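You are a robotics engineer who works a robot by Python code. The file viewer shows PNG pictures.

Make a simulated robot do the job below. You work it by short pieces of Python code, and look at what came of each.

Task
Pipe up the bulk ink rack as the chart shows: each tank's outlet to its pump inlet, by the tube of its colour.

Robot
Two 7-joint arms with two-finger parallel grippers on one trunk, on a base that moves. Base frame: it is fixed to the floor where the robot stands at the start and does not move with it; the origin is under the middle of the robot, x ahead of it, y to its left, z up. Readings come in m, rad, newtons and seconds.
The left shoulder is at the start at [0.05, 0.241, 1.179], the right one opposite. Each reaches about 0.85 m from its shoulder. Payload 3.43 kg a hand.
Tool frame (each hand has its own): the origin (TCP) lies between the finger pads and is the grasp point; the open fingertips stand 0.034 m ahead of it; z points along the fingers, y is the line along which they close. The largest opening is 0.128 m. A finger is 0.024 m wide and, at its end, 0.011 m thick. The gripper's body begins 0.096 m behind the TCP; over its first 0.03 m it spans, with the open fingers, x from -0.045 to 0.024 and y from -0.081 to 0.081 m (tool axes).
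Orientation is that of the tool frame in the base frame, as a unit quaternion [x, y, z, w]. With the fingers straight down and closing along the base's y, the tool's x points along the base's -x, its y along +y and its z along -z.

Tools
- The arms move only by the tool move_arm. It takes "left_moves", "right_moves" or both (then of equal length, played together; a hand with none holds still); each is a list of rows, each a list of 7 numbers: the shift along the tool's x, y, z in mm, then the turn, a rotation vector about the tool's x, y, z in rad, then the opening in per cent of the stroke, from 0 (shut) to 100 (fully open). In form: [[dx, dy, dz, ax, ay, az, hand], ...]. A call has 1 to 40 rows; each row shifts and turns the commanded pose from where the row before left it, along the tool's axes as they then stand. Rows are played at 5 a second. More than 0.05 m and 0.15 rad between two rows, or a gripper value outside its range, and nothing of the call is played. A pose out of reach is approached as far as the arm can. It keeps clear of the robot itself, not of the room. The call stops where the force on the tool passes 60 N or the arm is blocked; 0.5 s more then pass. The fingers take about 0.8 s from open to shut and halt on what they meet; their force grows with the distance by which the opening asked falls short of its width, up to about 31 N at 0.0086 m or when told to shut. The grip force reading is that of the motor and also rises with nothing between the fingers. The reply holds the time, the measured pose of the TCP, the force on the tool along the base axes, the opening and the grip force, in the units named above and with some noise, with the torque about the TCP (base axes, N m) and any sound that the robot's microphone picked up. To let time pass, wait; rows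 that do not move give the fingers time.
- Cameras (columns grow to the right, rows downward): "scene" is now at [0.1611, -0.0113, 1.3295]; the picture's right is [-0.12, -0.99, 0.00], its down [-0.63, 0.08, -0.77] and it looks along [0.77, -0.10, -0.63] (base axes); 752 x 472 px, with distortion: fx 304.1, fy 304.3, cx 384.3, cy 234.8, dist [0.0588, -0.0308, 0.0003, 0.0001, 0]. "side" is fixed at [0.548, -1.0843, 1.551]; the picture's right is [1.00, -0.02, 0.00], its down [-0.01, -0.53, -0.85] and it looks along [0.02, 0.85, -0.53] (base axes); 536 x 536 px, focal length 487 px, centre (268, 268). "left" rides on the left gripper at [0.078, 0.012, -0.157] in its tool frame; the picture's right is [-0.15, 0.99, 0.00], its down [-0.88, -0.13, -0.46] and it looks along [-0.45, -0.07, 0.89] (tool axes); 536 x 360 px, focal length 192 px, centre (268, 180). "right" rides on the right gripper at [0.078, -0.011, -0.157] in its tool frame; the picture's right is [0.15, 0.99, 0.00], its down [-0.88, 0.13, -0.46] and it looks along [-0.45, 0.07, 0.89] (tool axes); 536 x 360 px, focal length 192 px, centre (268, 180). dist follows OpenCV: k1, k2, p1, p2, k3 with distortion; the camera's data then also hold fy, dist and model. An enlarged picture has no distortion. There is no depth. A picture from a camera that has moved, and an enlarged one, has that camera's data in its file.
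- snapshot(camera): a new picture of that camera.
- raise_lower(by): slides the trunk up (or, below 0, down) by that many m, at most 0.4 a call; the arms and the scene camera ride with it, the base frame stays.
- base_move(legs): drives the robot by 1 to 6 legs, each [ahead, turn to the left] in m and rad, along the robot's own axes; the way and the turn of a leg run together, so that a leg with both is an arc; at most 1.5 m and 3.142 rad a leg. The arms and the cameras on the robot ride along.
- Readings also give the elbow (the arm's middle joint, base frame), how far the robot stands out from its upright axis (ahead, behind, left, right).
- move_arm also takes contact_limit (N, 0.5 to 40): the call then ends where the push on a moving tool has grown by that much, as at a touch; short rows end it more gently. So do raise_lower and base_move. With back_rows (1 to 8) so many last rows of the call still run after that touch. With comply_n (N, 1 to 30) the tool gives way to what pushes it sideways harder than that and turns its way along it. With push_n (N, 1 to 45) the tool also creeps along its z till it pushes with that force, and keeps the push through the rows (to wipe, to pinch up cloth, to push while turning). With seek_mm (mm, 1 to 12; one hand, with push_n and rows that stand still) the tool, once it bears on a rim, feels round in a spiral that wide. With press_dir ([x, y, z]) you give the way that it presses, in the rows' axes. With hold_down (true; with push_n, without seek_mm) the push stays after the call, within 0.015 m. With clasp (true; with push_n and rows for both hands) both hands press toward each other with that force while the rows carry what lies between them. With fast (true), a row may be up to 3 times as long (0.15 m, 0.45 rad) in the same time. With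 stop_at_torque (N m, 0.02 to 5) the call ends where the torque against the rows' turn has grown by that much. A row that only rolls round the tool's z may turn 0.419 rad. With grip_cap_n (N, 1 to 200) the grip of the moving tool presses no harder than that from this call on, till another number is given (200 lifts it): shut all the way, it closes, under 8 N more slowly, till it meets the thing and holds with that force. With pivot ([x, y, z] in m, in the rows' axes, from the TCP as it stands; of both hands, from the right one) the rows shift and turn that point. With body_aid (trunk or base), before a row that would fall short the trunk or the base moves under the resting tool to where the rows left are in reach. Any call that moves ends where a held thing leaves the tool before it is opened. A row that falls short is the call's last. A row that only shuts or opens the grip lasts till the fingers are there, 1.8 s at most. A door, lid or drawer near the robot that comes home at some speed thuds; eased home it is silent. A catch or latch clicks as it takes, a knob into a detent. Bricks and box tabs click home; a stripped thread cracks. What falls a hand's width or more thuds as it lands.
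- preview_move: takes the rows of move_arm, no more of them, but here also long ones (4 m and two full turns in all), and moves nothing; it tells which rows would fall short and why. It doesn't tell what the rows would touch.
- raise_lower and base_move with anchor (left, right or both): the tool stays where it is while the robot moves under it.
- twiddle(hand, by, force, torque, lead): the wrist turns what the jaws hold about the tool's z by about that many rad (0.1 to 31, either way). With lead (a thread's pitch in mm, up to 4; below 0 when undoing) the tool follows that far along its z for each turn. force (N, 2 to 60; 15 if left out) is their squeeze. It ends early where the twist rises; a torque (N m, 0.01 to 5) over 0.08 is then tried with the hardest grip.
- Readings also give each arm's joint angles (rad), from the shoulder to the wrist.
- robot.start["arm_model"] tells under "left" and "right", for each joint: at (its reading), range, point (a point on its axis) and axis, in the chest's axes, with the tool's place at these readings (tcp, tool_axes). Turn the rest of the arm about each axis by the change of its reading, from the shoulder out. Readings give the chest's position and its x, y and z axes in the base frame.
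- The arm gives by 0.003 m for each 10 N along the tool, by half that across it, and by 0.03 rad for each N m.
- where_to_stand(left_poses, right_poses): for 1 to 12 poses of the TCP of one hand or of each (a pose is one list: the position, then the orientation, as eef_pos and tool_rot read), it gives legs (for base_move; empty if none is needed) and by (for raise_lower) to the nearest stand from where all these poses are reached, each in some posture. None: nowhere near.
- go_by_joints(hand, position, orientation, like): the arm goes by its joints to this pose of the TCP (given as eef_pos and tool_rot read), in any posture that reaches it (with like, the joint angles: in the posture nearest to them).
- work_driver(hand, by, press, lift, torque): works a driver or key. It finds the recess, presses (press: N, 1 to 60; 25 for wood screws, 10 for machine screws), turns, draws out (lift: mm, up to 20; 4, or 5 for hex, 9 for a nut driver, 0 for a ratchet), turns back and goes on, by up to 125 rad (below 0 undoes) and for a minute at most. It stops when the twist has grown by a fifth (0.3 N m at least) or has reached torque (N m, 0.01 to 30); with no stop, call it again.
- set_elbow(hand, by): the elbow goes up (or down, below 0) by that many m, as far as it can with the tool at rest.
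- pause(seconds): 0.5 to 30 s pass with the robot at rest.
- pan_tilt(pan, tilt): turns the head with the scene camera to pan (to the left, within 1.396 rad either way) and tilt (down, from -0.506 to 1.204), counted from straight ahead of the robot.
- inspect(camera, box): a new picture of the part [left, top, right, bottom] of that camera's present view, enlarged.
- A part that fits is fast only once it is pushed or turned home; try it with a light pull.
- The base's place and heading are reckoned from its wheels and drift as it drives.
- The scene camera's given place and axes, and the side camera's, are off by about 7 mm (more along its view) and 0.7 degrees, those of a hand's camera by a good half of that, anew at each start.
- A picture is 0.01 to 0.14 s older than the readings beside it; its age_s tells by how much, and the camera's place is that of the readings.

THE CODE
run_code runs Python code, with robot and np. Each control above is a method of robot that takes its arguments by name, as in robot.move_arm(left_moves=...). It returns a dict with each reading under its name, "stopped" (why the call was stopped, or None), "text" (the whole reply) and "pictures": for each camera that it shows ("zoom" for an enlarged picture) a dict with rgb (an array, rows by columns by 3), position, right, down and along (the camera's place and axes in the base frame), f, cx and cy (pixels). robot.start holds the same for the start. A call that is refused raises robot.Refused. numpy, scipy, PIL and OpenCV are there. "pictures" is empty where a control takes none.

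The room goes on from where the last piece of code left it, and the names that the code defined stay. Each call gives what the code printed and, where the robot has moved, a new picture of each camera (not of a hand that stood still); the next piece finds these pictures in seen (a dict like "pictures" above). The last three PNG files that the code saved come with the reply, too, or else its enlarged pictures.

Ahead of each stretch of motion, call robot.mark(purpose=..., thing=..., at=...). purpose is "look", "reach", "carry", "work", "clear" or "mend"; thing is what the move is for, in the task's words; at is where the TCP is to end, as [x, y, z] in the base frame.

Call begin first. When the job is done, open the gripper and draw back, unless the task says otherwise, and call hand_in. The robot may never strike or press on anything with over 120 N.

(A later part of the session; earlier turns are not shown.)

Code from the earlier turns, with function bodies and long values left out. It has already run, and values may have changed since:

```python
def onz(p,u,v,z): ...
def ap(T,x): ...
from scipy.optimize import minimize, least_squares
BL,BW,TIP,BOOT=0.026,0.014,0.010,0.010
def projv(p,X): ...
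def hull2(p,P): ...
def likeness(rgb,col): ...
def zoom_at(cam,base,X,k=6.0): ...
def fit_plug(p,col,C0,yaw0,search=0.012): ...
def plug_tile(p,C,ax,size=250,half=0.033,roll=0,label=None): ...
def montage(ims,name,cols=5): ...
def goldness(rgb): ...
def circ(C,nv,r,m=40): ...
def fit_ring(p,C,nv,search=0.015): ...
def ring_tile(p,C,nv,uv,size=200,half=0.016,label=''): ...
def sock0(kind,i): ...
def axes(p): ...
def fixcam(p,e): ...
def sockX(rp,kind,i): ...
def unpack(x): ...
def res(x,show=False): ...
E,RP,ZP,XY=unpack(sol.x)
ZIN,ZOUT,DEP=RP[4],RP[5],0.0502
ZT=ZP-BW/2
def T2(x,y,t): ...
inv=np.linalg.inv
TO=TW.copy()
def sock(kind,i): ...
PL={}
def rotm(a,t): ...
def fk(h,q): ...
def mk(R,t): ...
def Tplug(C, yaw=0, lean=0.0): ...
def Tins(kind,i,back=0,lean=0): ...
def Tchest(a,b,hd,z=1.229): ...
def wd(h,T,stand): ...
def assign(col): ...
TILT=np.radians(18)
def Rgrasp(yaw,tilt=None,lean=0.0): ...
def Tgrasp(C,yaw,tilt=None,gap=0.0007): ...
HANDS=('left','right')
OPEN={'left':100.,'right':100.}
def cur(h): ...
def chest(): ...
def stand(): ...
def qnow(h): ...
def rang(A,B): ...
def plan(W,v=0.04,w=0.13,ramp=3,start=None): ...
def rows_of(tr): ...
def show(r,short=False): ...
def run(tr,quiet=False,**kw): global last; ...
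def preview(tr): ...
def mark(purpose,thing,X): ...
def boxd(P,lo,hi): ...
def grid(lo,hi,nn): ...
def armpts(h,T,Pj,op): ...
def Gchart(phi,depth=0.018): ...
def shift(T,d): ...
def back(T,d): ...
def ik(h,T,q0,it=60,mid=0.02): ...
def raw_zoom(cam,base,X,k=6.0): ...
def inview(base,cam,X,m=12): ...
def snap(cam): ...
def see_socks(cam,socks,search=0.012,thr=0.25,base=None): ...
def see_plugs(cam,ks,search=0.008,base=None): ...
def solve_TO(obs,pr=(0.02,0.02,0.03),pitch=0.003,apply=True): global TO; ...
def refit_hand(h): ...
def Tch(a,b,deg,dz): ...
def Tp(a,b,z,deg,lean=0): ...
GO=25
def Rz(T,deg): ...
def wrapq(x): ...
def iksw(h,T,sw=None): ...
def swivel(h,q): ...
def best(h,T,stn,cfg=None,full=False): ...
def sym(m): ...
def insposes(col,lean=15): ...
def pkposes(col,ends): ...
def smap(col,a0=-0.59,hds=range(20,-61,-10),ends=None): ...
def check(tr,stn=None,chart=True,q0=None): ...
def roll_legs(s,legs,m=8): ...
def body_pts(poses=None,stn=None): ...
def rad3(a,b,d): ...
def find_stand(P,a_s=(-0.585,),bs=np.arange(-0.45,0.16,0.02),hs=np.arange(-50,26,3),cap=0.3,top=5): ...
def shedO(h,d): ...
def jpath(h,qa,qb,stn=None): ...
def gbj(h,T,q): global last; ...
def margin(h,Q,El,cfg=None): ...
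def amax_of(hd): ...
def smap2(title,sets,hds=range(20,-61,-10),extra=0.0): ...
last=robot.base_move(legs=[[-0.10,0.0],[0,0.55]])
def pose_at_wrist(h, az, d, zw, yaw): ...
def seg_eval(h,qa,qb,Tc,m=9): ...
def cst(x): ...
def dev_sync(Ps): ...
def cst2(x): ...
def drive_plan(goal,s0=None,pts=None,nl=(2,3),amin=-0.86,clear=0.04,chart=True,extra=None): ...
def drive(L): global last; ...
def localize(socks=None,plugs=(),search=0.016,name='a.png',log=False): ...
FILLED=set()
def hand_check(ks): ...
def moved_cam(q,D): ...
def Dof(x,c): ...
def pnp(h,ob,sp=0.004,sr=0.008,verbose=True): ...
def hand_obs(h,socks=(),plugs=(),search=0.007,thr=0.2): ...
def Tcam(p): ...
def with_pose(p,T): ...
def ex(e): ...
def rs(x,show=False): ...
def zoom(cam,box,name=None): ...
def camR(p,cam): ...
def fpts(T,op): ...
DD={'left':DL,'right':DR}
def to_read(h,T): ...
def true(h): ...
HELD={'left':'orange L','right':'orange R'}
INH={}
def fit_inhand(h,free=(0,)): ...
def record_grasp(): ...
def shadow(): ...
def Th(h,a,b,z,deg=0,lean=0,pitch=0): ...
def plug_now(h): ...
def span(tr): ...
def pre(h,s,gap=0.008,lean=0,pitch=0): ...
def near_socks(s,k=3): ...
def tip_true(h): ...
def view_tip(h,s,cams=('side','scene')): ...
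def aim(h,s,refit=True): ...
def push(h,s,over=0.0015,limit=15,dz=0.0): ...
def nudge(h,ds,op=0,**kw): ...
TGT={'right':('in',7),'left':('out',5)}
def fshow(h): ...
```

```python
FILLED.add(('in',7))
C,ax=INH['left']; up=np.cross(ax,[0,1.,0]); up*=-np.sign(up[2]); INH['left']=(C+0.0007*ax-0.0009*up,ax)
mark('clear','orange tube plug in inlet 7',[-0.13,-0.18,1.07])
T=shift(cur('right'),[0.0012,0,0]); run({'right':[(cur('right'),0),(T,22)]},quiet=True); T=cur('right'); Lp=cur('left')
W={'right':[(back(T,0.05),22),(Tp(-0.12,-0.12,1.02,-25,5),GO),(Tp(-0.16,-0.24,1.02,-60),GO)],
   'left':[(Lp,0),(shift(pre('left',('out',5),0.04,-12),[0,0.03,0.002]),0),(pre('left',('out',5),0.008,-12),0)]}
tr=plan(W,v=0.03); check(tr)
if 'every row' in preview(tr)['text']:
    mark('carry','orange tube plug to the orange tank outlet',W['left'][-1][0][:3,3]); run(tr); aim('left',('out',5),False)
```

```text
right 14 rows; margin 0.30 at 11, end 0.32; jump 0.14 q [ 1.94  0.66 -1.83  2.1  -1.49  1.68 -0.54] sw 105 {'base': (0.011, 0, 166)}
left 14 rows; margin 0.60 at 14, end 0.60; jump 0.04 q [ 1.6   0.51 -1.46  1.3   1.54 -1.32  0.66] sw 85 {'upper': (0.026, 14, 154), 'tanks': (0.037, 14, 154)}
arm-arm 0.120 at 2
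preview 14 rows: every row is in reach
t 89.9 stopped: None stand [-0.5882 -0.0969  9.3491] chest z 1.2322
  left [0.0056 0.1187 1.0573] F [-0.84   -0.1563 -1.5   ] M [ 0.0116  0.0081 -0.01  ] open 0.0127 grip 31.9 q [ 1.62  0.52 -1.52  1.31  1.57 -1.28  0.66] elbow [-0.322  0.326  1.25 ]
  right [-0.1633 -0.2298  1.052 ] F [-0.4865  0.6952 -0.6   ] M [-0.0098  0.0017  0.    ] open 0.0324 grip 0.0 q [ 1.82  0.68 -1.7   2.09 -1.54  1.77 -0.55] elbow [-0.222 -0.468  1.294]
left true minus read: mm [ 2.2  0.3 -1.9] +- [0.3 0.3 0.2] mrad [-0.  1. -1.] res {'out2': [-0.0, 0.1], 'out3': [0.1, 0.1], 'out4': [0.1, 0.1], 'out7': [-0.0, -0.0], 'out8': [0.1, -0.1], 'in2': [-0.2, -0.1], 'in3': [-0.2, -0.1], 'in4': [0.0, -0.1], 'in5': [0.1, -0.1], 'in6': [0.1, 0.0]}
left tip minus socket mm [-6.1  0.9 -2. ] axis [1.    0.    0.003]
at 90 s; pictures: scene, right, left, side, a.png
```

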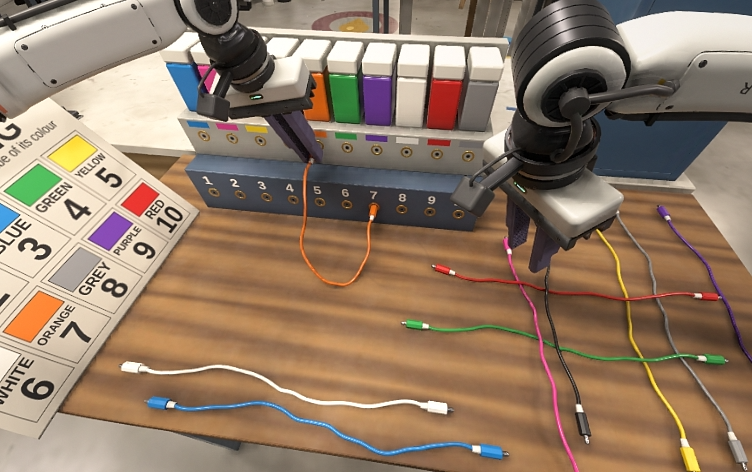

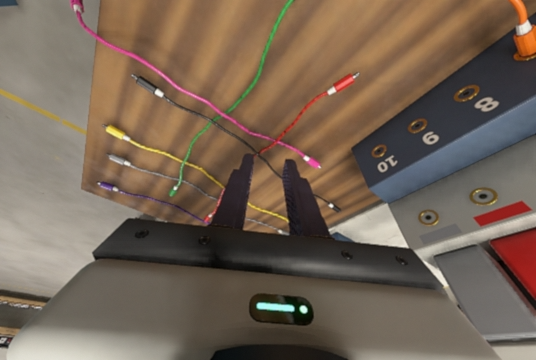

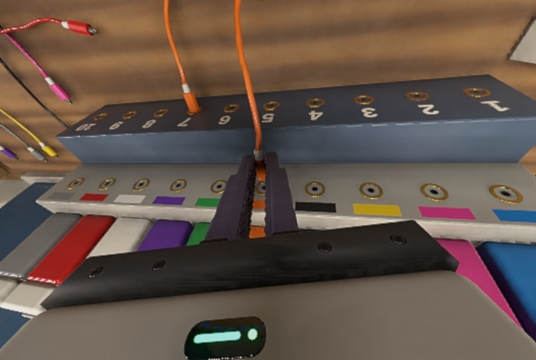

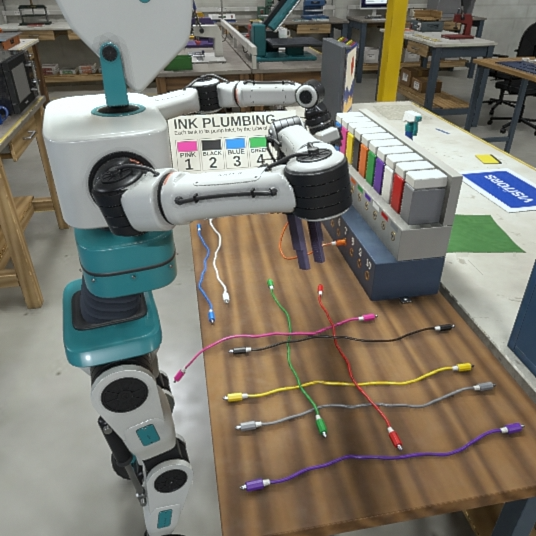

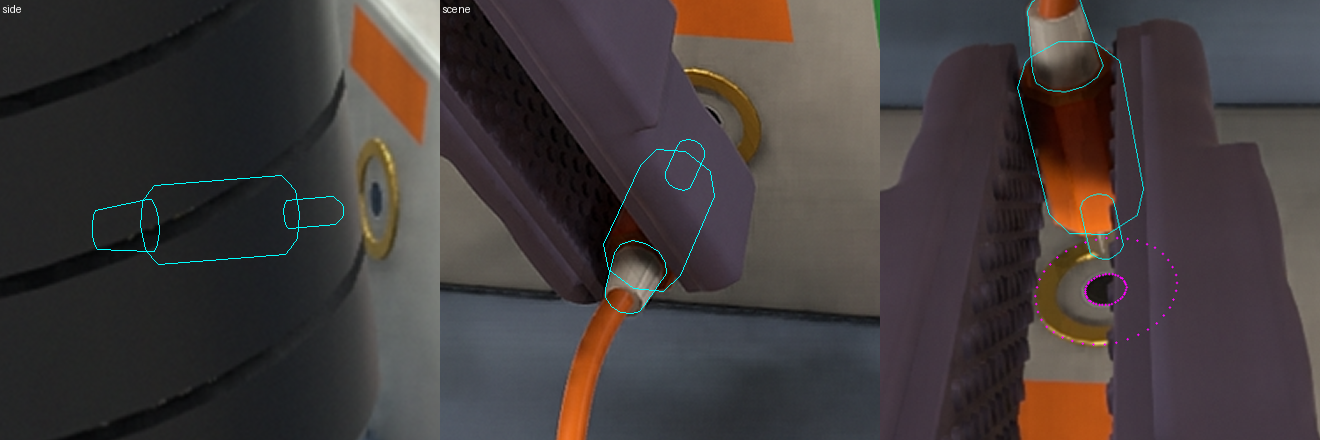

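```python
def push(h,s,depth=0.018,limit=22,dz=0.0):
    TGT[h]=s; mark('work',HELD[h].split()[0]+' tube plug into '+('inlet %d'%s[1] if s[0]=='in' else 'its tank outlet'),cur(h)[:3,3]+[0.016,0,0])
    e=tip_true(h)-sock(*s); lat=np.array([0,-e[1],-e[2]+dz]); tot=-e[0]+depth; x0=max(0,min(0.002,-e[0]-0.003)); k=int(np.ceil((tot-x0)/0.0035))
    nudge(h,[lat+[x,0,0] for x in list(np.linspace(x0,tot,k+1))+[tot]],contact_limit=limit); fshow(h)
    return 'snap' in str(last.get('heard')) and not last['stopped']
def tug(h):
    F=inv(TO)[:3,:3]@last[h+'_ft_force']; d=-F[0]*0.00062+0.002
    nudge(h,[[-d*0.5,0,0],[-d,0,0],[-d,0,0]]); fshow(h); F=inv(TO)[:3,:3]@last[h+'_ft_force']
    return F[0]>1.2 and (tip_true(h)-sock(*TGT[h]))[0]>0.007
ok=push('left',('out',5))
if ok: ok=tug('left')
print(ok); aim('left',('out',5),False)
```

```text
t 91.8 None F [-17.6   1.7   1.4] tip [11.   0.1 -0.2] heard: snap
t 92.6 None F [ 9.6  1.1 -2.5] tip [10.4  0.9 -1. ] heard: None
True
left true minus read: mm [ 2.3 -0.5 -1.1] +- [0.3 0.3 0.2] mrad [-1.  4. -2.] res {'out2': [-0.1, 0.1], 'out3': [-0.0, 0.1], 'out4': [0.1, 0.1], 'out6': [0.0, 0.1], 'out7': [-0.0, 0.0], 'out8': [0.0, 0.0], 'in2': [-0.1, -0.1], 'in3': [-0.1, -0.1], 'in4': [-0.0, -0.1], 'in5': [0.1, -0.1], 'in6': [0.1, -0.1]}
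left tip minus socket mm [10.4 -0.  -0.3] axis [1.    0.005 0.008]
at 93 s; pictures: scene, left, side, a.png
```

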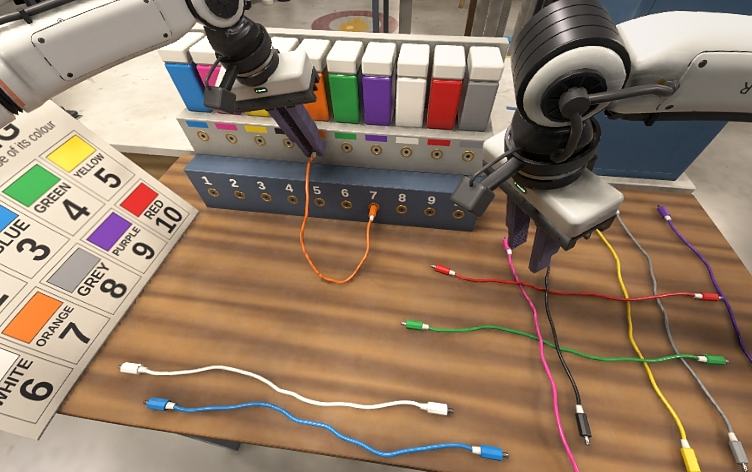

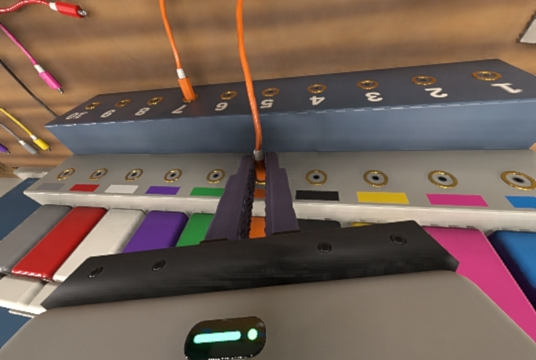

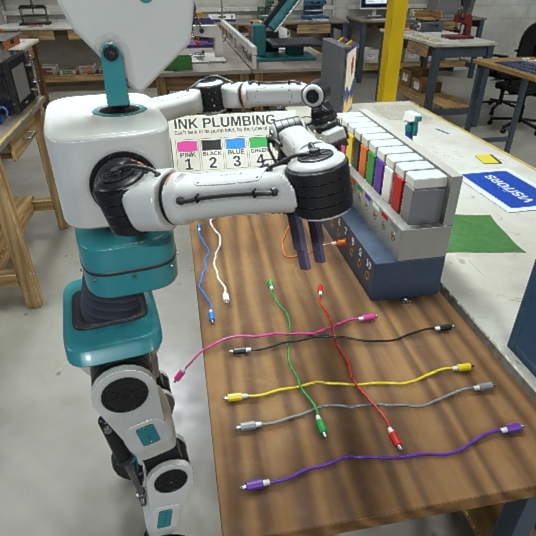

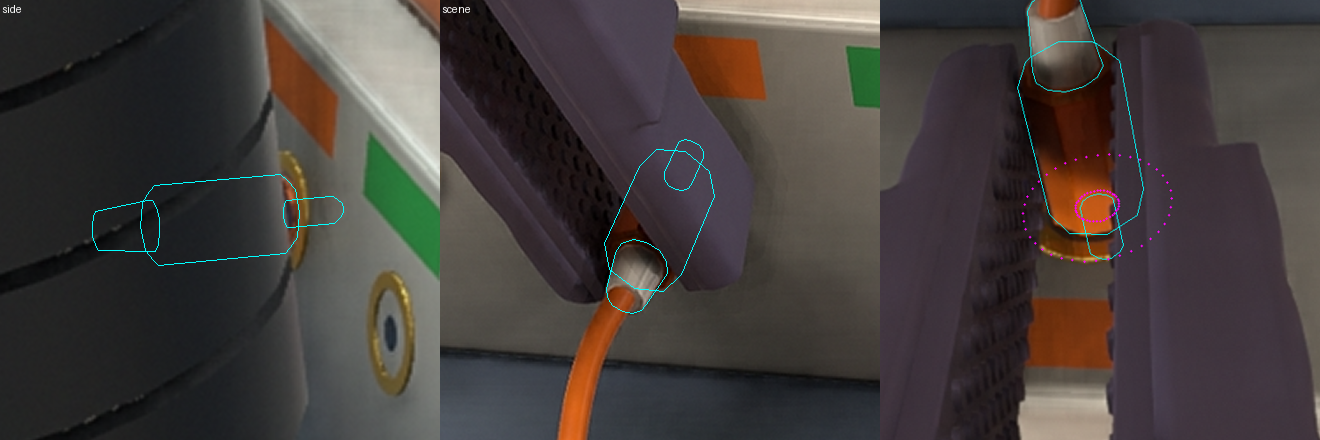

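```python
FILLED.add(('out',5))
def tug(h,depth=0.018):
    d=depth-(tip_true(h)-sock(*TGT[h]))[0]+0.0015
    nudge(h,[[-d*0.55,0,0],[-d,0,0],[-d,0,0]]); fshow(h); F=inv(TO)[:3,:3]@last[h+'_ft_force']
    return (tip_true(h)-sock(*TGT[h]))[0]>0.008
def Tgrasp(C,yaw,tilt=None,gap=0.0003):
    tilt=TILT if tilt is None else tilt
    u=np.array([np.cos(yaw),np.sin(yaw),0]); R=Rgrasp(yaw,tilt); Ee=np.array(C)-0.0033*u; Ee[2]=ZT+gap+0.012*np.sin(tilt)
    return mk(R,Ee-0.034*R[:,2])
def remap(ks,cams=('scene','side'),search=0.008,name='a.png'):
    ts=[];res={k:[] for k in ks}
    for cam in cams:
        pl,t=see_plugs(cam,ks,search); ts+=t
        for k,v in pl.items(): res[k].append((cam,v[0],v[1]))
    for k,v in res.items(): print(k,[(c,((C-PL[k][0])[:2]*1e3).round(1).tolist(),round(np.degrees(y-PL[k][1]),1)) for c,C,y in v])
    montage(ts,name,10); return res
def adopt(res,skip=()):
    for k,v in res.items():
        v=[x for x in v if (k,x[0]) not in skip]
        if v: PL[k]=(np.mean([x[1] for x in v],0),np.mean([x[2] for x in v]))
for k in('orange L','orange R'): PL.pop(k,None)
cD=camR(seen['side'],'side'); PL['pink far']=(onz(cD,369,317,ZP),0.1); PL['red L']=(onz(cD,321,288,ZP),1.5); PL['black near']=(onz(cD,240,351,ZP),np.pi)
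res=remap(['pink far','red L','red R','black near','black far','green L','green R','yellow near','blue R','white R'])
```

```text
pink far [('scene', [-2.2, -0.7], np.float64(-2.6)), ('side', [-1.9, -1.8], np.float64(-4.8))]
red L [('scene', [-3.1, -5.7], np.float64(-11.9)), ('side', [-3.2, -6.3], np.float64(-11.3))]
red R [('scene', [-0.5, -0.3], np.float64(-1.5)), ('side', [-0.2, -0.4], np.float64(-1.8))]
black near [('scene', [-1.4, 1.6], np.float64(-0.7)), ('side', [-0.8, 1.7], np.float64(-1.8))]
black far [('scene', [-14.3, 16.0], np.float64(40.5)), ('side', [-0.3, -2.5], np.float64(0.6))]
green L [('scene', [0.3, 0.3], np.float64(-0.7)), ('side', [0.6, -0.2], np.float64(-1.2))]
green R [('scene', [-0.3, -0.0], np.float64(1.0)), ('side', [0.1, -0.2], np.float64(0.8))]
yellow near [('side', [0.1, 0.0], np.float64(0.7))]
blue R [('scene', [-0.2, 0.2], np.float64(0.6)), ('side', [-0.1, -0.4], np.float64(0.1))]
white R [('scene', [-0.3, -0.3], np.float64(0.6)), ('side', [-0.2, 0.4], np.float64(-0.1))]
at 93 s; pictures: a.png
```

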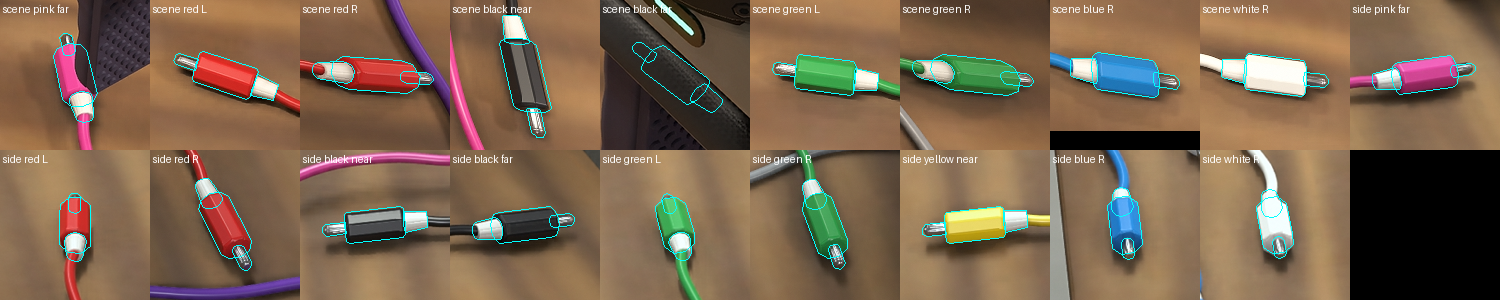

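```python
adopt(res,[('black far','scene'),('pink far','scene')])
def find2(P,bs,hs,extra=0.0,ref=None,top=6,wt=0.0):
    R=[]
    for hd in hs:
        a=min(amax_of(np.radians(hd)),-0.57)-extra
        for b in bs:
            m=9
            for h,T in P:
                m=min(m,best(h,T,rad3(a,b,hd)))
                if m<0: break
            R.append((round(float(m),2),round(float(a),3),round(float(b),3),int(hd)))
    R.sort(reverse=True); print(R[:top]); return R
GR={'left':Tgrasp(*PL['black far'],tilt=np.radians(23)),'right':Tgrasp(*PL['black near'])}
R=find2([(h,shift(GR[h],[0,0,z])) for h in HANDS for z in (0,0.06)],np.arange(-0.36,-0.1,0.015),range(-40,-9,3),top=14)
```

```text
[(0.33, -0.583, -0.33, -10), (0.31, -0.59, -0.315, -13), (0.31, -0.602, -0.27, -19), (0.3, -0.583, -0.315, -10), (0.3, -0.59, -0.3, -13), (0.3, -0.596, -0.285, -16), (0.3, -0.596, -0.3, -16), (0.3, -0.607, -0.255, -22), (0.28, -0.583, -0.345, -10), (0.28, -0.602, -0.285, -19), (0.27, -0.612, -0.225, -25), (0.27, -0.612, -0.24, -25), (0.27, -0.617, -0.21, -28), (0.26, -0.583, -0.3, -10)]
at 93 s; pictures: none, as the robot has not moved
```

```python
def release(h,op=22):
    F=inv(TO)[:3,:3]@last[h+'_ft_force']; d=float(np.clip(F[0]*0.00048,-0.003,0.005))
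    mark('clear',HELD[h].split()[0]+' tube plug',cur(h)[:3,3]+[-0.06,0,0.06]); T=shift(cur(h),[d,0,0]); run({h:[(cur(h),0),(T,0),(T,op)] if abs(d)>0.002 else [(cur(h),0),(T,op)]},quiet=True)
def rel(T): return T2(*stand())@T      # robot frame -> rack frame
def go(W,purpose=None,thing=None,at=None,**kw):
    tr=plan(W,**kw); check(tr)
    if len(tr)==2 and all(OPEN[h]==0 and tr[h][-1][1]==0 for h in HANDS): span(tr)
    if 'every row' not in preview(tr)['text']: raise RuntimeError('not in reach')
    if purpose: mark(purpose,thing,at if at is not None else tr[next(iter(tr))][-1][0][:3,3])
    run(tr)
    if last['stopped']: raise RuntimeError('stopped')
release('left'); T=cur('left')
go({'left':[(back(T,0.055),22),(rel(Tp(0.46,0.24,1.08,18)),GO)],'right':[(rel(Tp(0.39,-0.17,1.02,-85)),GO),(rel(Tp(0.33,-0.10,1.01,-125)),20)]},'reach','black tube',GR['left'][:3,3],v=0.035)
S3=rad3(-0.618,-0.21,-28); L=drive_plan(S3)
```

```text
left 11 rows; margin 0.32 at 11, end 0.32; jump 0.15 q [ 1.84  0.93 -1.53  2.09  1.52 -1.68  1.45] sw 90 {'base': (0.048, 0, 182), 'upper': (0.01, 0, 166), 'tanks': (0.021, 0, 166)}
right 11 rows; margin 0.29 at 3, end 0.39; jump 0.14 q [ 1.92  0.32 -1.83  1.9  -1.14  1.61  0.52] sw 110 {}
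arm-arm 0.108 at 9
preview 11 rows: every row is in reach
t 96.7 stopped: None stand [-0.5865 -0.1036  9.4637] chest z 1.2293
  left [-0.1835  0.2039  1.1106] F [-0.0926  0.6256  0.7   ] M [0.0116 0.0081 0.    ] open 0.0314 grip 0.1 q [ 1.87  0.93 -1.56  2.08  1.54 -1.67  1.45] elbow [-0.421  0.411  1.289]
  right [-0.2393 -0.1343  1.0404] F [-0.278   0.1507 -0.3   ] M [ 0.0029 -0.0411 -0.01  ] open 0.0255 grip 0.2 q [ 1.84  0.34 -1.74  1.88 -1.18  1.69  0.55] elbow [-0.195 -0.362  1.305]
legs [[-0.193, -0.038], [-0.012, -0.511], [0.189, -0.105]] cost 4.7 clear 0.138 a -0.79 -0.586 b -0.21 -0.1 hd [-28.   9.]
at 97 s; pictures: scene, right, left, side
```

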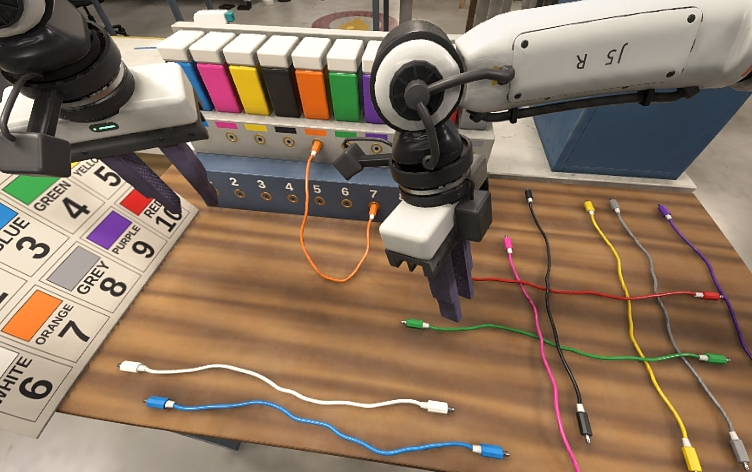

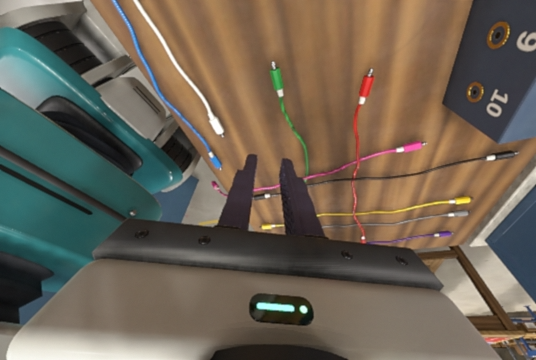

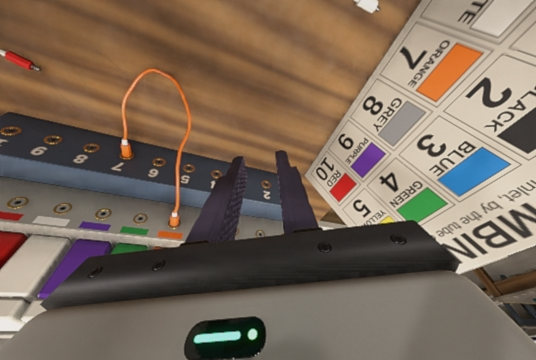

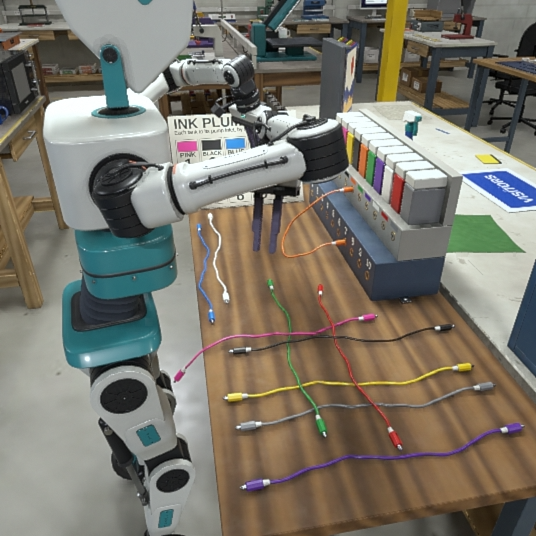

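```python
def free_socks(idx=range(1,11)): return [(k,i) for k in('in','out') for i in idx if (k,i) not in FILLED]
if drive(L): localize(free_socks(range(4,11)),['white R','blue R','grey near','purple near','purple far','grey far','green L'])
```

```text
t 101.2 stopped: None stand [ -0.6168  -0.2076 -28.3517] chest z 1.2308
  left [-0.1174 -0.2139  1.1114] F [ 0.   0.  -0.6] M [-0.0098  0.0017  0.02  ] open 0.0314 grip 0.1 
  right [-0.366  -0.4473  1.0405] F [-1.06    0.8981 -0.4   ] M [ 0.    0.   -0.03] open 0.0255 grip 0.0 
rack shift mm [ 1.4 -8.8] deg -0.44 pitch 0.0026 res mm {'in6': [-0.6, -0.1], 'in8': [-0.2, -0.1], 'in9': [0.0, -0.1], 'in10': [-0.1, -0.0], 'out7': [-0.1, -0.4], 'out8': [0.1, -0.4], 'out10': [-0.0, -0.1], 'white R': [-0.3, 0.4], 'blue R': [0.5, 0.1], 'grey near': [0.9, -0.7], 'purple near': [0.3, -0.9], 'purple far': [5.3, 6.0], 'grey far': [-3.6, 35.1], 'green L': [-0.1, -0.1]}
stand [ -0.6166  -0.2036 -27.9108]
at 101 s; pictures: scene, right, left, side, a.png
```

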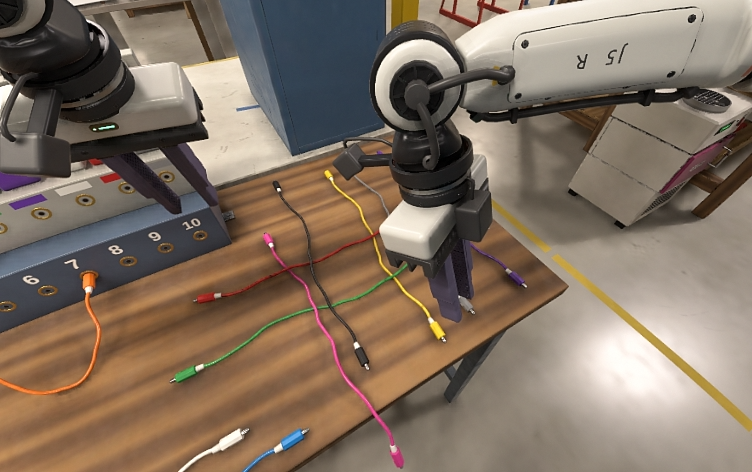

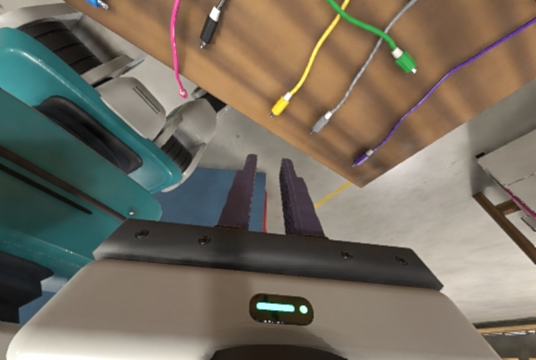

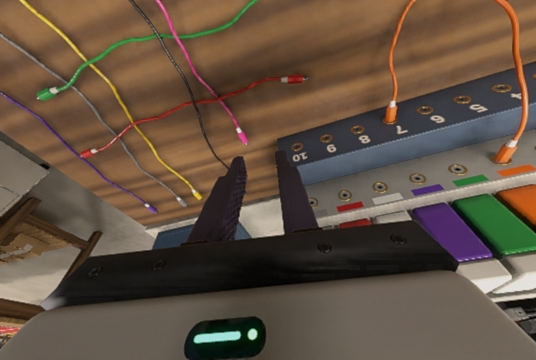

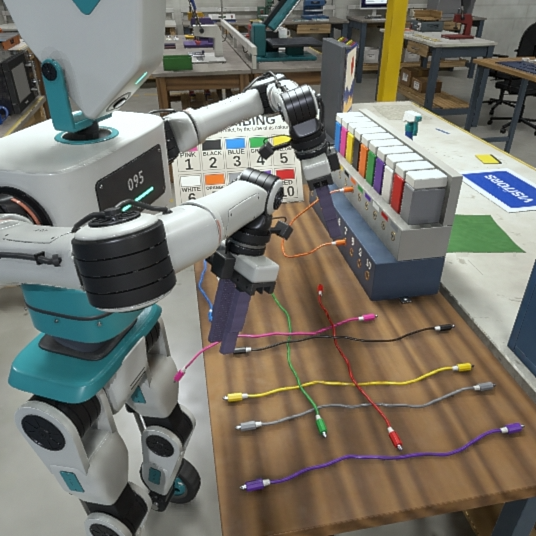

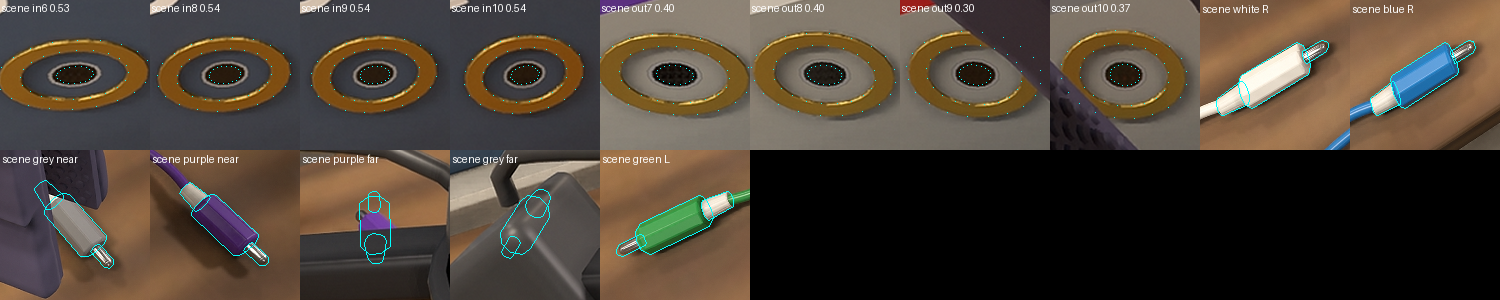

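```python
import io,contextlib
def solve_TO(obs,pr=(0.02,0.02,0.03),pitch=0.003,apply=True):
    global TO
    obs=list(obs); T0=TO.copy(); dropped=[]
    while True:
        Q=[camR(p,c) for c,p,_,_,_ in obs]
        def rs(x):
            D=T2(*x[:3]); r=[]
            for q,(c,p,X,uv,nm) in zip(Q,obs):
                qq=fixcam(q,np.array([0,0,0,x[3],0,0])) if c=='scene' else q
                r+=list((projv(qq,ap(D,X))-uv)/(q['f']/((X-q['position'])@q['along']))/0.0004)
            return np.r_[r,x[:3]/pr,x[3]/pitch]
        s=least_squares(rs,np.zeros(4),x_scale=0.001,loss='soft_l1'); e=0.4*np.linalg.norm(s.fun[:-4].reshape(-1,2),axis=1)
        if e.max()<1.3 or len(obs)<=3: break
        dropped.append(obs.pop(int(e.argmax()))[4])
    print('rack shift mm',(s.x[:2]*1e3).round(1),'deg %.2f'%np.degrees(s.x[2]),'pitch %.4f'%s.x[3],'n',len(obs),'max res %.1f'%e.max(),'dropped',dropped)
    if apply: TO=T0@T2(*s.x[:3])
    return s.x
def pnp(h,ob,sp=0.004,sr=0.006,keep=None):
    ob=list(ob); c=cur(h)[:3,3]; dropped=[]
    while True:
        Q=[camR(p,h) for _,p,_,_,_ in ob]
        def rs(x):
            D=Dof(x,c); r=[]
            for q,(_,p,X,uv,nm) in zip(Q,ob):
                qq=moved_cam(q,D); d=np.linalg.norm(X-qq['position']); r+=list((projv(qq,X)-uv)/(q['f']/((X-q['position'])@q['along']))/(0.0002+0.0006*d)*(2 if nm==keep else 1))
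            return np.r_[r,x[:3]/sp,x[3:]/sr]
        s=least_squares(rs,np.zeros(6),x_scale=0.001,loss='soft_l1'); e=np.linalg.norm(s.fun[:-6].reshape(-1,2),axis=1)
        if len(ob)<=2 or e.max()<3: break
        dropped.append(ob.pop(int(e.argmax()))[4])
    sd=np.sqrt(np.diag(inv(s.jac.T@s.jac)))
    print(h,'true minus read: mm',(s.x[:3]*1e3).round(1),'+-',(sd[:3]*1e3).round(1),'mrad',(s.x[3:]*1e3).round(0),'used',[o[4] for o in ob],'max res %.1f'%(e.max() if len(e) else 0),'dropped',dropped)
    return Dof(s.x,c)
localize(free_socks(range(6,11)),['white R','blue R','purple near','green L','yellow near','yellow far'],0.005,None)
res=remap(['black near','black far','pink far','red L']); adopt(res)
GR={'left':Tgrasp(*PL['black far'],tilt=np.radians(23)),'right':Tgrasp(*PL['black near'])}; HELD={'left':'black far','right':'black near'}
go({'left':[(Tp(-0.03,-0.325,1.02,-3),GO),(shift(GR['left'],[-0.015,0,0.055]),GO),(shift(GR['left'],[0,0,0.025]),GO)],
    'right':[(Tp(-0.345,-0.38,0.975,-168),20),(shift(GR['right'],[0,0,0.045]),20),(shift(GR['right'],[0,0,0.025]),20)]},'reach','black tube',v=0.035)
```

```text
rack shift mm [0.4 0. ] deg 0.01 pitch 0.0034 n 14 max res 0.7 dropped []
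stand [ -0.6171  -0.2035 -27.9173]
black near [('scene', [-1.7, 1.4], np.float64(-0.9)), ('side', [-0.0, 0.5], np.float64(-1.6))]
black far [('scene', [-3.0, 0.7], np.float64(-2.5)), ('side', [-0.0, 0.2], np.float64(0.6))]
pink far [('scene', [-2.7, 1.5], np.float64(1.9)), ('side', [0.1, 0.1], np.float64(0.1))]
red L [('scene', [-2.3, 0.6], np.float64(0.1)), ('side', [-0.1, -0.4], np.float64(0.3))]
left 12 rows; margin 0.29 at 12, end 0.29; jump 0.15 q [ 1.45  0.32 -1.58  0.86  1.16 -1.25  1.09] sw 90 {}
right 12 rows; margin 0.29 at 10, end 0.29; jump 0.08 q [ 1.53  0.02 -1.73  1.55 -1.33  1.56  1.07] sw 95 {}
arm-arm 0.010 at 6
preview 12 rows: every row is in reach
t 104.0 stopped: None stand [ -0.6166  -0.2038 -27.9173] chest z 1.2307
  left [ 0.1046 -0.3357  0.9411] F [-0.0986  0.0166  0.    ] M [-0.0197  0.0033  0.01  ] open 0.0314 grip 0.2 q [ 1.5   0.3  -1.7   0.83  1.26 -1.21  1.1 ] elbow [-0.161 -0.093  1.204]
  right [-0.3139 -0.3257  0.9405] F [ 0.6902 -0.1165 -0.3   ] M [-0.0214 -0.0065 -0.01  ] open 0.0255 grip 0.1 q [ 1.64  0.   -1.85  1.55 -1.21  1.45  1.03] elbow [-0.406 -0.569  1.246]
at 104 s; pictures: scene, right, left, side, a.png
```

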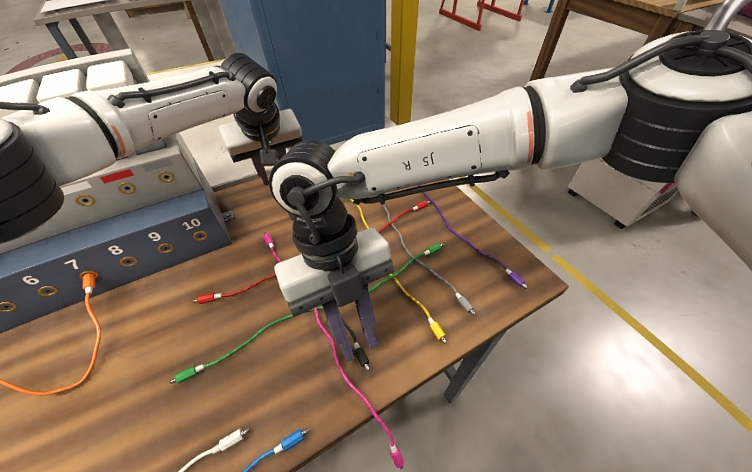

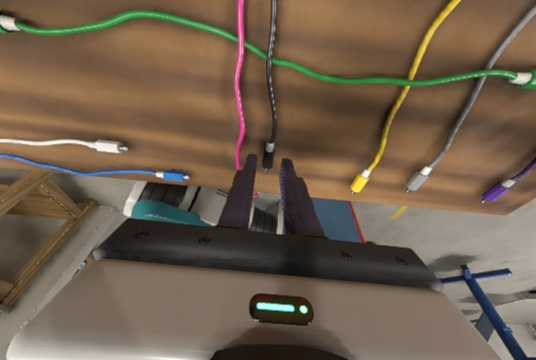

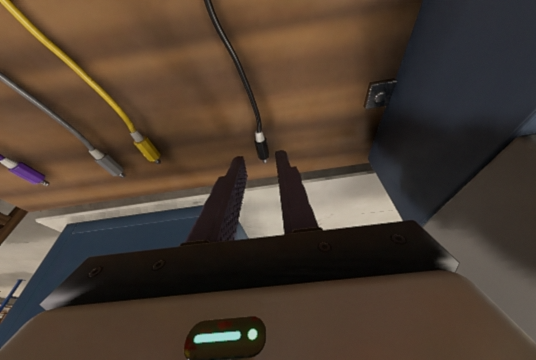

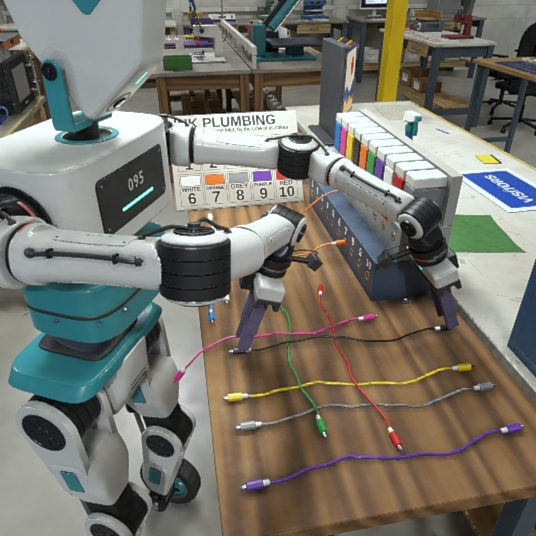

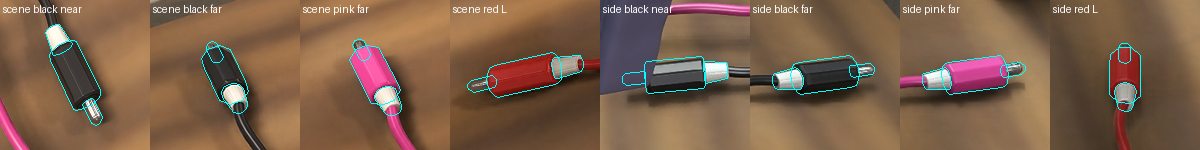

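```python
adopt(res,[(k,'scene') for k in res])
SP=[0.0]; _camR1=camR
def camR(p,cam):
    q=_camR1(p,cam); return fixcam(q,np.array([0,0,0,SP[0],0,0])) if cam=='scene' else q
_solve0=solve_TO
def solve_TO(obs,pr=(0.02,0.02,0.03),pitch=0.003,apply=True):
    old=SP[0]; SP[0]=0.0; x=_solve0(obs,pr,pitch,apply); SP[0]=x[3] if apply else old; return x
SP[0]=0.0034
def hand_fix(h,plugs=(),socks=(),target=True):
    k=HELD[h]; ob,tl=hand_obs(h,socks,plugs); DD[h]=pnp(h,ob)
    if target:
        p=moved_cam(camR(zoom(h,[212,125,324,200]),h),DD[h]); C,y=fit_plug(p,k.split()[0],*PL[k],0.004)
        print('  ',k,'seen minus map mm',((C-PL[k][0])*1e3).round(1),'deg %.1f'%np.degrees(y-PL[k][1])); PL[k]=(C,y); tl=[plug_tile(p,C,[np.cos(y),np.sin(y),0],300,label=k)]+tl
    return tl
tl=hand_fix('left',['yellow far','grey far','purple far','black far']); tr_=hand_fix('right',['green L','white R','blue R','yellow near','grey near','purple near','green R','black near'])
montage([tl[0],tr_[0]],'a.png'); montage(tl[1:]+tr_[1:],'b.png',12)
```

```text
left true minus read: mm [ 1.2 -1.   0.4] +- [0.7 0.3 0.8] mrad [2. 0. 1.] used ['yellow far', 'grey far', 'purple far', 'black far'] max res 0.4 dropped []
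   black far seen minus map mm [-0.1 -0.   0. ] deg -2.6
right true minus read: mm [ 4.8 -2.   0.5] +- [0.4 0.5 0.3] mrad [2. 1. 0.] used ['white R', 'blue R', 'yellow near', 'grey near', 'purple near'] max res 0.8 dropped ['black near']
   black near seen minus map mm [ 0.7 -1.2  0. ] deg 2.2
at 104 s; pictures: a.png, b.png
```

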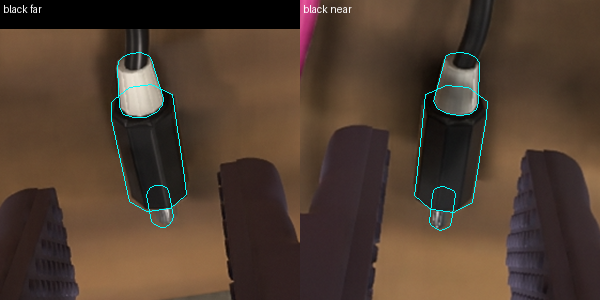

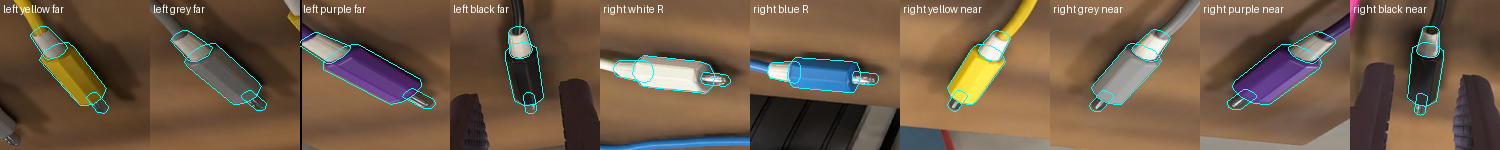

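```python
def grasp(tilts,marks,hands=HANDS):
    G_={h:Tgrasp(*PL[HELD[h]],tilt=np.radians(tilts[h])) for h in hands}
    tr=plan({h:[(shift(to_read(h,G_[h]),[0,0,0.012]),OPEN[h]),(to_read(h,G_[h]),OPEN[h])] for h in hands},v=0.008,ramp=2)
    run(tr,quiet=True,contact_limit=6)
    if last['stopped']: print('descent stopped:',last['stopped'])
    fix={}
    for h in hands:
        ob,_=hand_obs(h,marks[h][1],marks[h][0]); DD[h]=pnp(h,ob) if len(ob)>=2 else DD[h]
        p=moved_cam(camR(zoom(h,[212,130,324,205]),h),DD[h]); C,y=fit_plug(p,HELD[h].split()[0],*PL[HELD[h]],0); print('   plug seen minus map',((C-PL[HELD[h]][0])*1e3).round(1))
        if np.linalg.norm(C-PL[HELD[h]][0])<0.003: PL[HELD[h]]=(C,PL[HELD[h]][1])
        e=Tgrasp(*PL[HELD[h]],tilt=np.radians(tilts[h]))[:3,3]-true(h)[:3,3]; print('  ',h,'wanted minus true mm',(e*1e3).round(1)); fix[h]=e if np.linalg.norm(e)>0.0012 else np.zeros(3)
    assert all(np.linalg.norm(e)<0.006 for e in fix.values())
    tr={h:[(cur(h),OPEN[h])]+([(shift(cur(h),fix[h]),OPEN[h]-3)] if any(e.any() for e in fix.values()) else [])+[(shift(cur(h),fix[h]),0)] for h in hands}
    run(tr,quiet=True); ims=[]
    for h in hands:
        ob,_=hand_obs(h,marks[h][1],marks[h][0]); DD[h]=pnp(h,ob) if len(ob)>=2 else DD[h]
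        C,y=PL[HELD[h]]; Ci=ap(inv(true(h)),C); Ci[1]=0; ax=true(h)[:3,:3].T@[np.cos(y),np.sin(y),0]; ax[1]=0; INH[h]=(Ci,ax/np.linalg.norm(ax))
        C,ax,im=fit_inhand(h); ims.append(im); d=C-Ci
        up=np.cross(ax,[0,1.,0]); up*=-np.sign(up[2]); s_=d@ax
        if abs(s_)<0.0025: INH[h]=(Ci+0.5*s_*ax+0.55*s_*up,ax)
        print('  ',h,'opening',last[h+'_opening'],'grip',last[h+'_finger_force'],'F',last[h+'_ft_force'],'INH',(INH[h][0]*1e3).round(1),'front margin mm %.1f'%(1e3*((INH[h][0]+ax*BL/2-[-.012,0,.034])@ax)))
    montage(ims,'a.png')
grasp({'left':23,'right':18},{'left':(['yellow far','grey far','purple far'],[]),'right':(['white R','blue R','yellow near','grey near','purple near'],[])})
```

```text
left true minus read: mm [ 1.9 -2.6  0.1] +- [1.6 1.3 1.7] mrad [1. 0. 2.] used ['yellow far', 'grey far', 'purple far'] max res 0.4 dropped []
   plug seen minus map [ 3.1 -1.4  0. ]
   left wanted minus true mm [0.7 0.4 0.3]
right true minus read: mm [ 3.8 -3.   0.8] +- [0.3 0.4 0.3] mrad [1. 2. 2.] used ['white R', 'blue R', 'yellow near', 'grey near', 'purple near'] max res 1.0 dropped []
   plug seen minus map [-0.3  0.4  0. ]
   right wanted minus true mm [ 0.3 -0.5 -0.7]
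left true minus read: mm [ 1.7 -2.4  0.3] +- [1.5 1.3 1.7] mrad [1. 0. 1.] used ['yellow far', 'grey far', 'purple far'] max res 0.3 dropped []
left in hand: along 3.0 side 0.0 up 0.0 mm, yaw 0.0 pitch 0.0 deg C [-7.3  0.  35.4]
   left opening 0.0127 grip 31.3 F [0.0, -0.4, 0.0] INH [-4.5  0.  34.2] front margin mm 6.2
right true minus read: mm [ 3.9 -1.7  0. ] +- [0.3 0.4 0.3] mrad [0. 1. 1.] used ['white R', 'blue R', 'yellow near', 'grey near', 'purple near'] max res 0.6 dropped []
right in hand: along 0.6 side 0.0 up 0.0 mm, yaw 0.0 pitch 0.0 deg C [-4.   0.  33.2]
   right opening 0.0125 grip 31.1 F [-0.5, 1.0, 2.5] INH [-3.8  0.  32.8] front margin mm 4.8
at 107 s; pictures: scene, right, left, side, a.png
```

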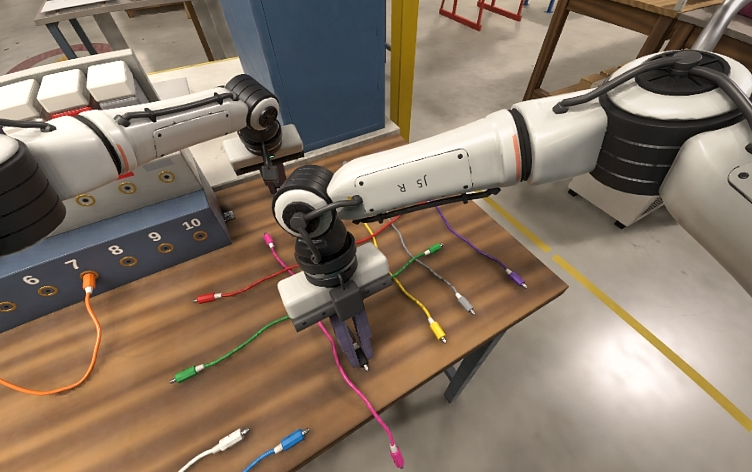

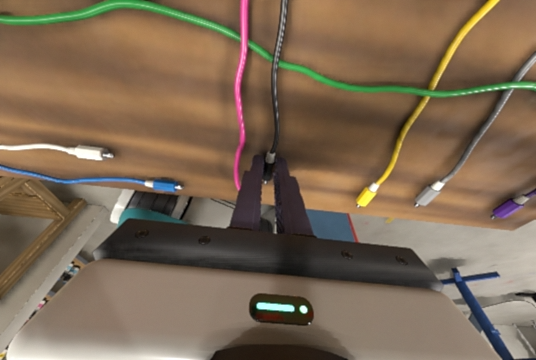

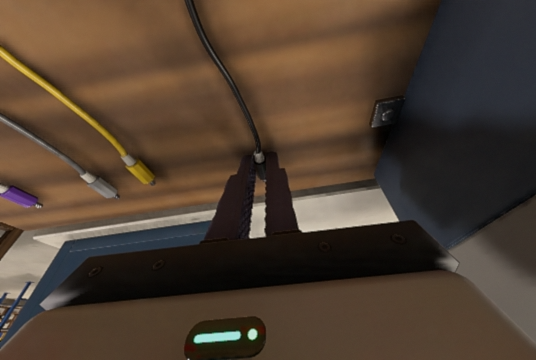

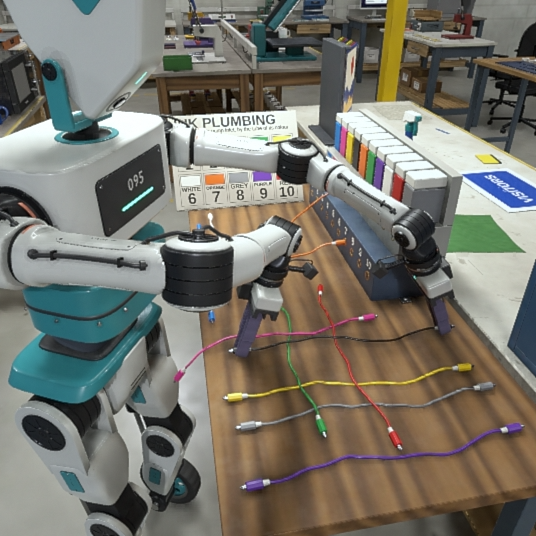

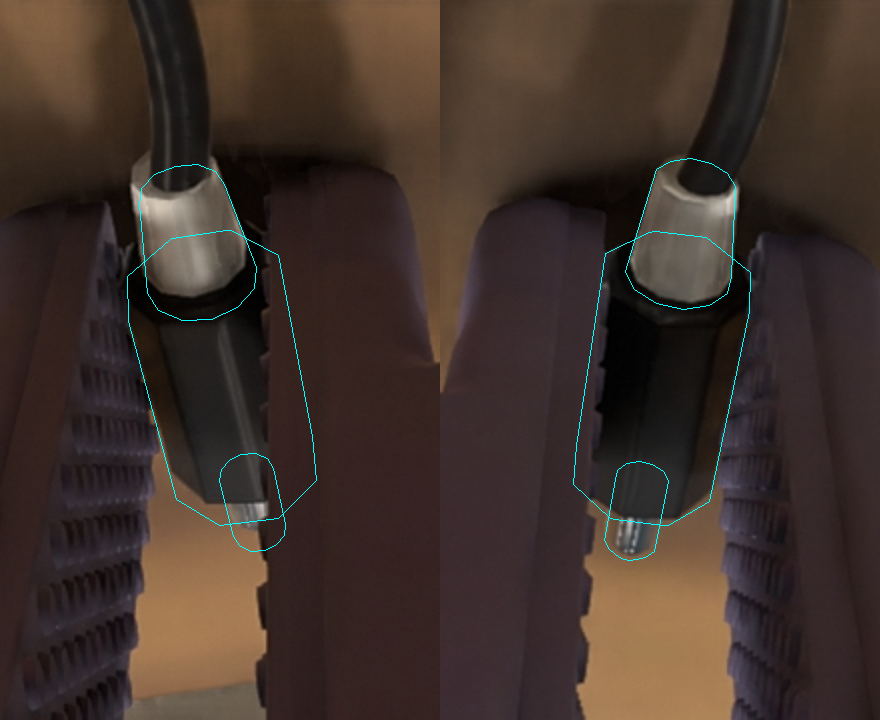

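```python
_check0=check
def go(W,purpose=None,thing=None,at=None,dry=False,**kw):
    tr=plan(W,**kw); buf=io.StringIO()
    with contextlib.redirect_stdout(buf): check(tr)
    txt=buf.getvalue(); print(txt,end='')
    if len(tr)==2:
        if float(txt.split('arm-arm ')[1].split()[0])<0.025: raise RuntimeError('arms too close')
        if all(OPEN[h]==0 and tr[h][-1][1]==0 for h in HANDS): span(tr)
    if 'every row' not in preview(tr)['text']: raise RuntimeError('not in reach')
    if dry: return tr
    if purpose: mark(purpose,thing,at if at is not None else tr[next(iter(tr))][-1][0][:3,3])
    run(tr)
    if last['stopped']: raise RuntimeError('stopped')
def Thr(h,x,y,z,deg=0,lean=0): return rel(Th(h,x,y,z,deg,lean))
pL,pR=plug_now('left'),plug_now('right'); print(pL,pR)
Wb={'left':[(shift(cur('left'),[-0.012,0,0.06]),0),(Th('left',0.03,-0.335,1.02,0),0),(Th('left',-0.06,-0.32,1.07,-8),0),(Thr('left',0.46,0.15,1.09,5,-8),0)],
   'right':[(shift(cur('right'),[0.004,0,0.06]),0),(Th('right',-0.32,-0.41,1.01,-135),0),(Th('right',-0.30,-0.50,1.06,-85),0),(Thr('right',0.45,-0.09,1.09,-8,8),0)]}
tr=go(Wb,dry=True,v=0.035,w=0.13)
R=find2([('left',Th('left',-0.013,sock('in',2)[1],ZIN,0,-6)),('right',Th('right',0.04,sock('out',4)[1],ZOUT,0,15))],np.arange(-0.1,0.1,0.02),range(2,26,3),top=14)
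```

```text
[ 0.1174 -0.3325  0.8857] [-0.3308 -0.323   0.8863]
left 24 rows; margin 0.29 at 0, end 0.33; jump 0.09 q [ 1.93  0.85 -1.6   2.17  1.52 -1.44  1.45] sw 95 {}
right 24 rows; margin 0.28 at 0, end 0.46; jump 0.15 q [ 2.14  0.6  -1.82  2.04 -1.43  1.3  -1.57] sw 110 {}
arm-arm 0.031 at 10
boot to boot max 0.402 at 0, end 0.235
preview 24 rows: every row is in reach
[(0.62, -0.592, 0.08, 14), (0.61, -0.598, 0.06, 17), (0.6, -0.598, 0.08, 17), (0.59, -0.585, 0.08, 11), (0.58, -0.592, 0.06, 14), (0.56, -0.598, 0.04, 17), (0.56, -0.604, 0.04, 20), (0.55, -0.604, 0.02, 20), (0.54, -0.604, 0.06, 20), (0.53, -0.592, 0.04, 14), (0.52, -0.585, 0.06, 11), (0.51, -0.578, 0.08, 8), (0.51, -0.598, 0.02, 17), (0.5, -0.604, 0.08, 20)]
at 107 s; pictures: scene, side
```

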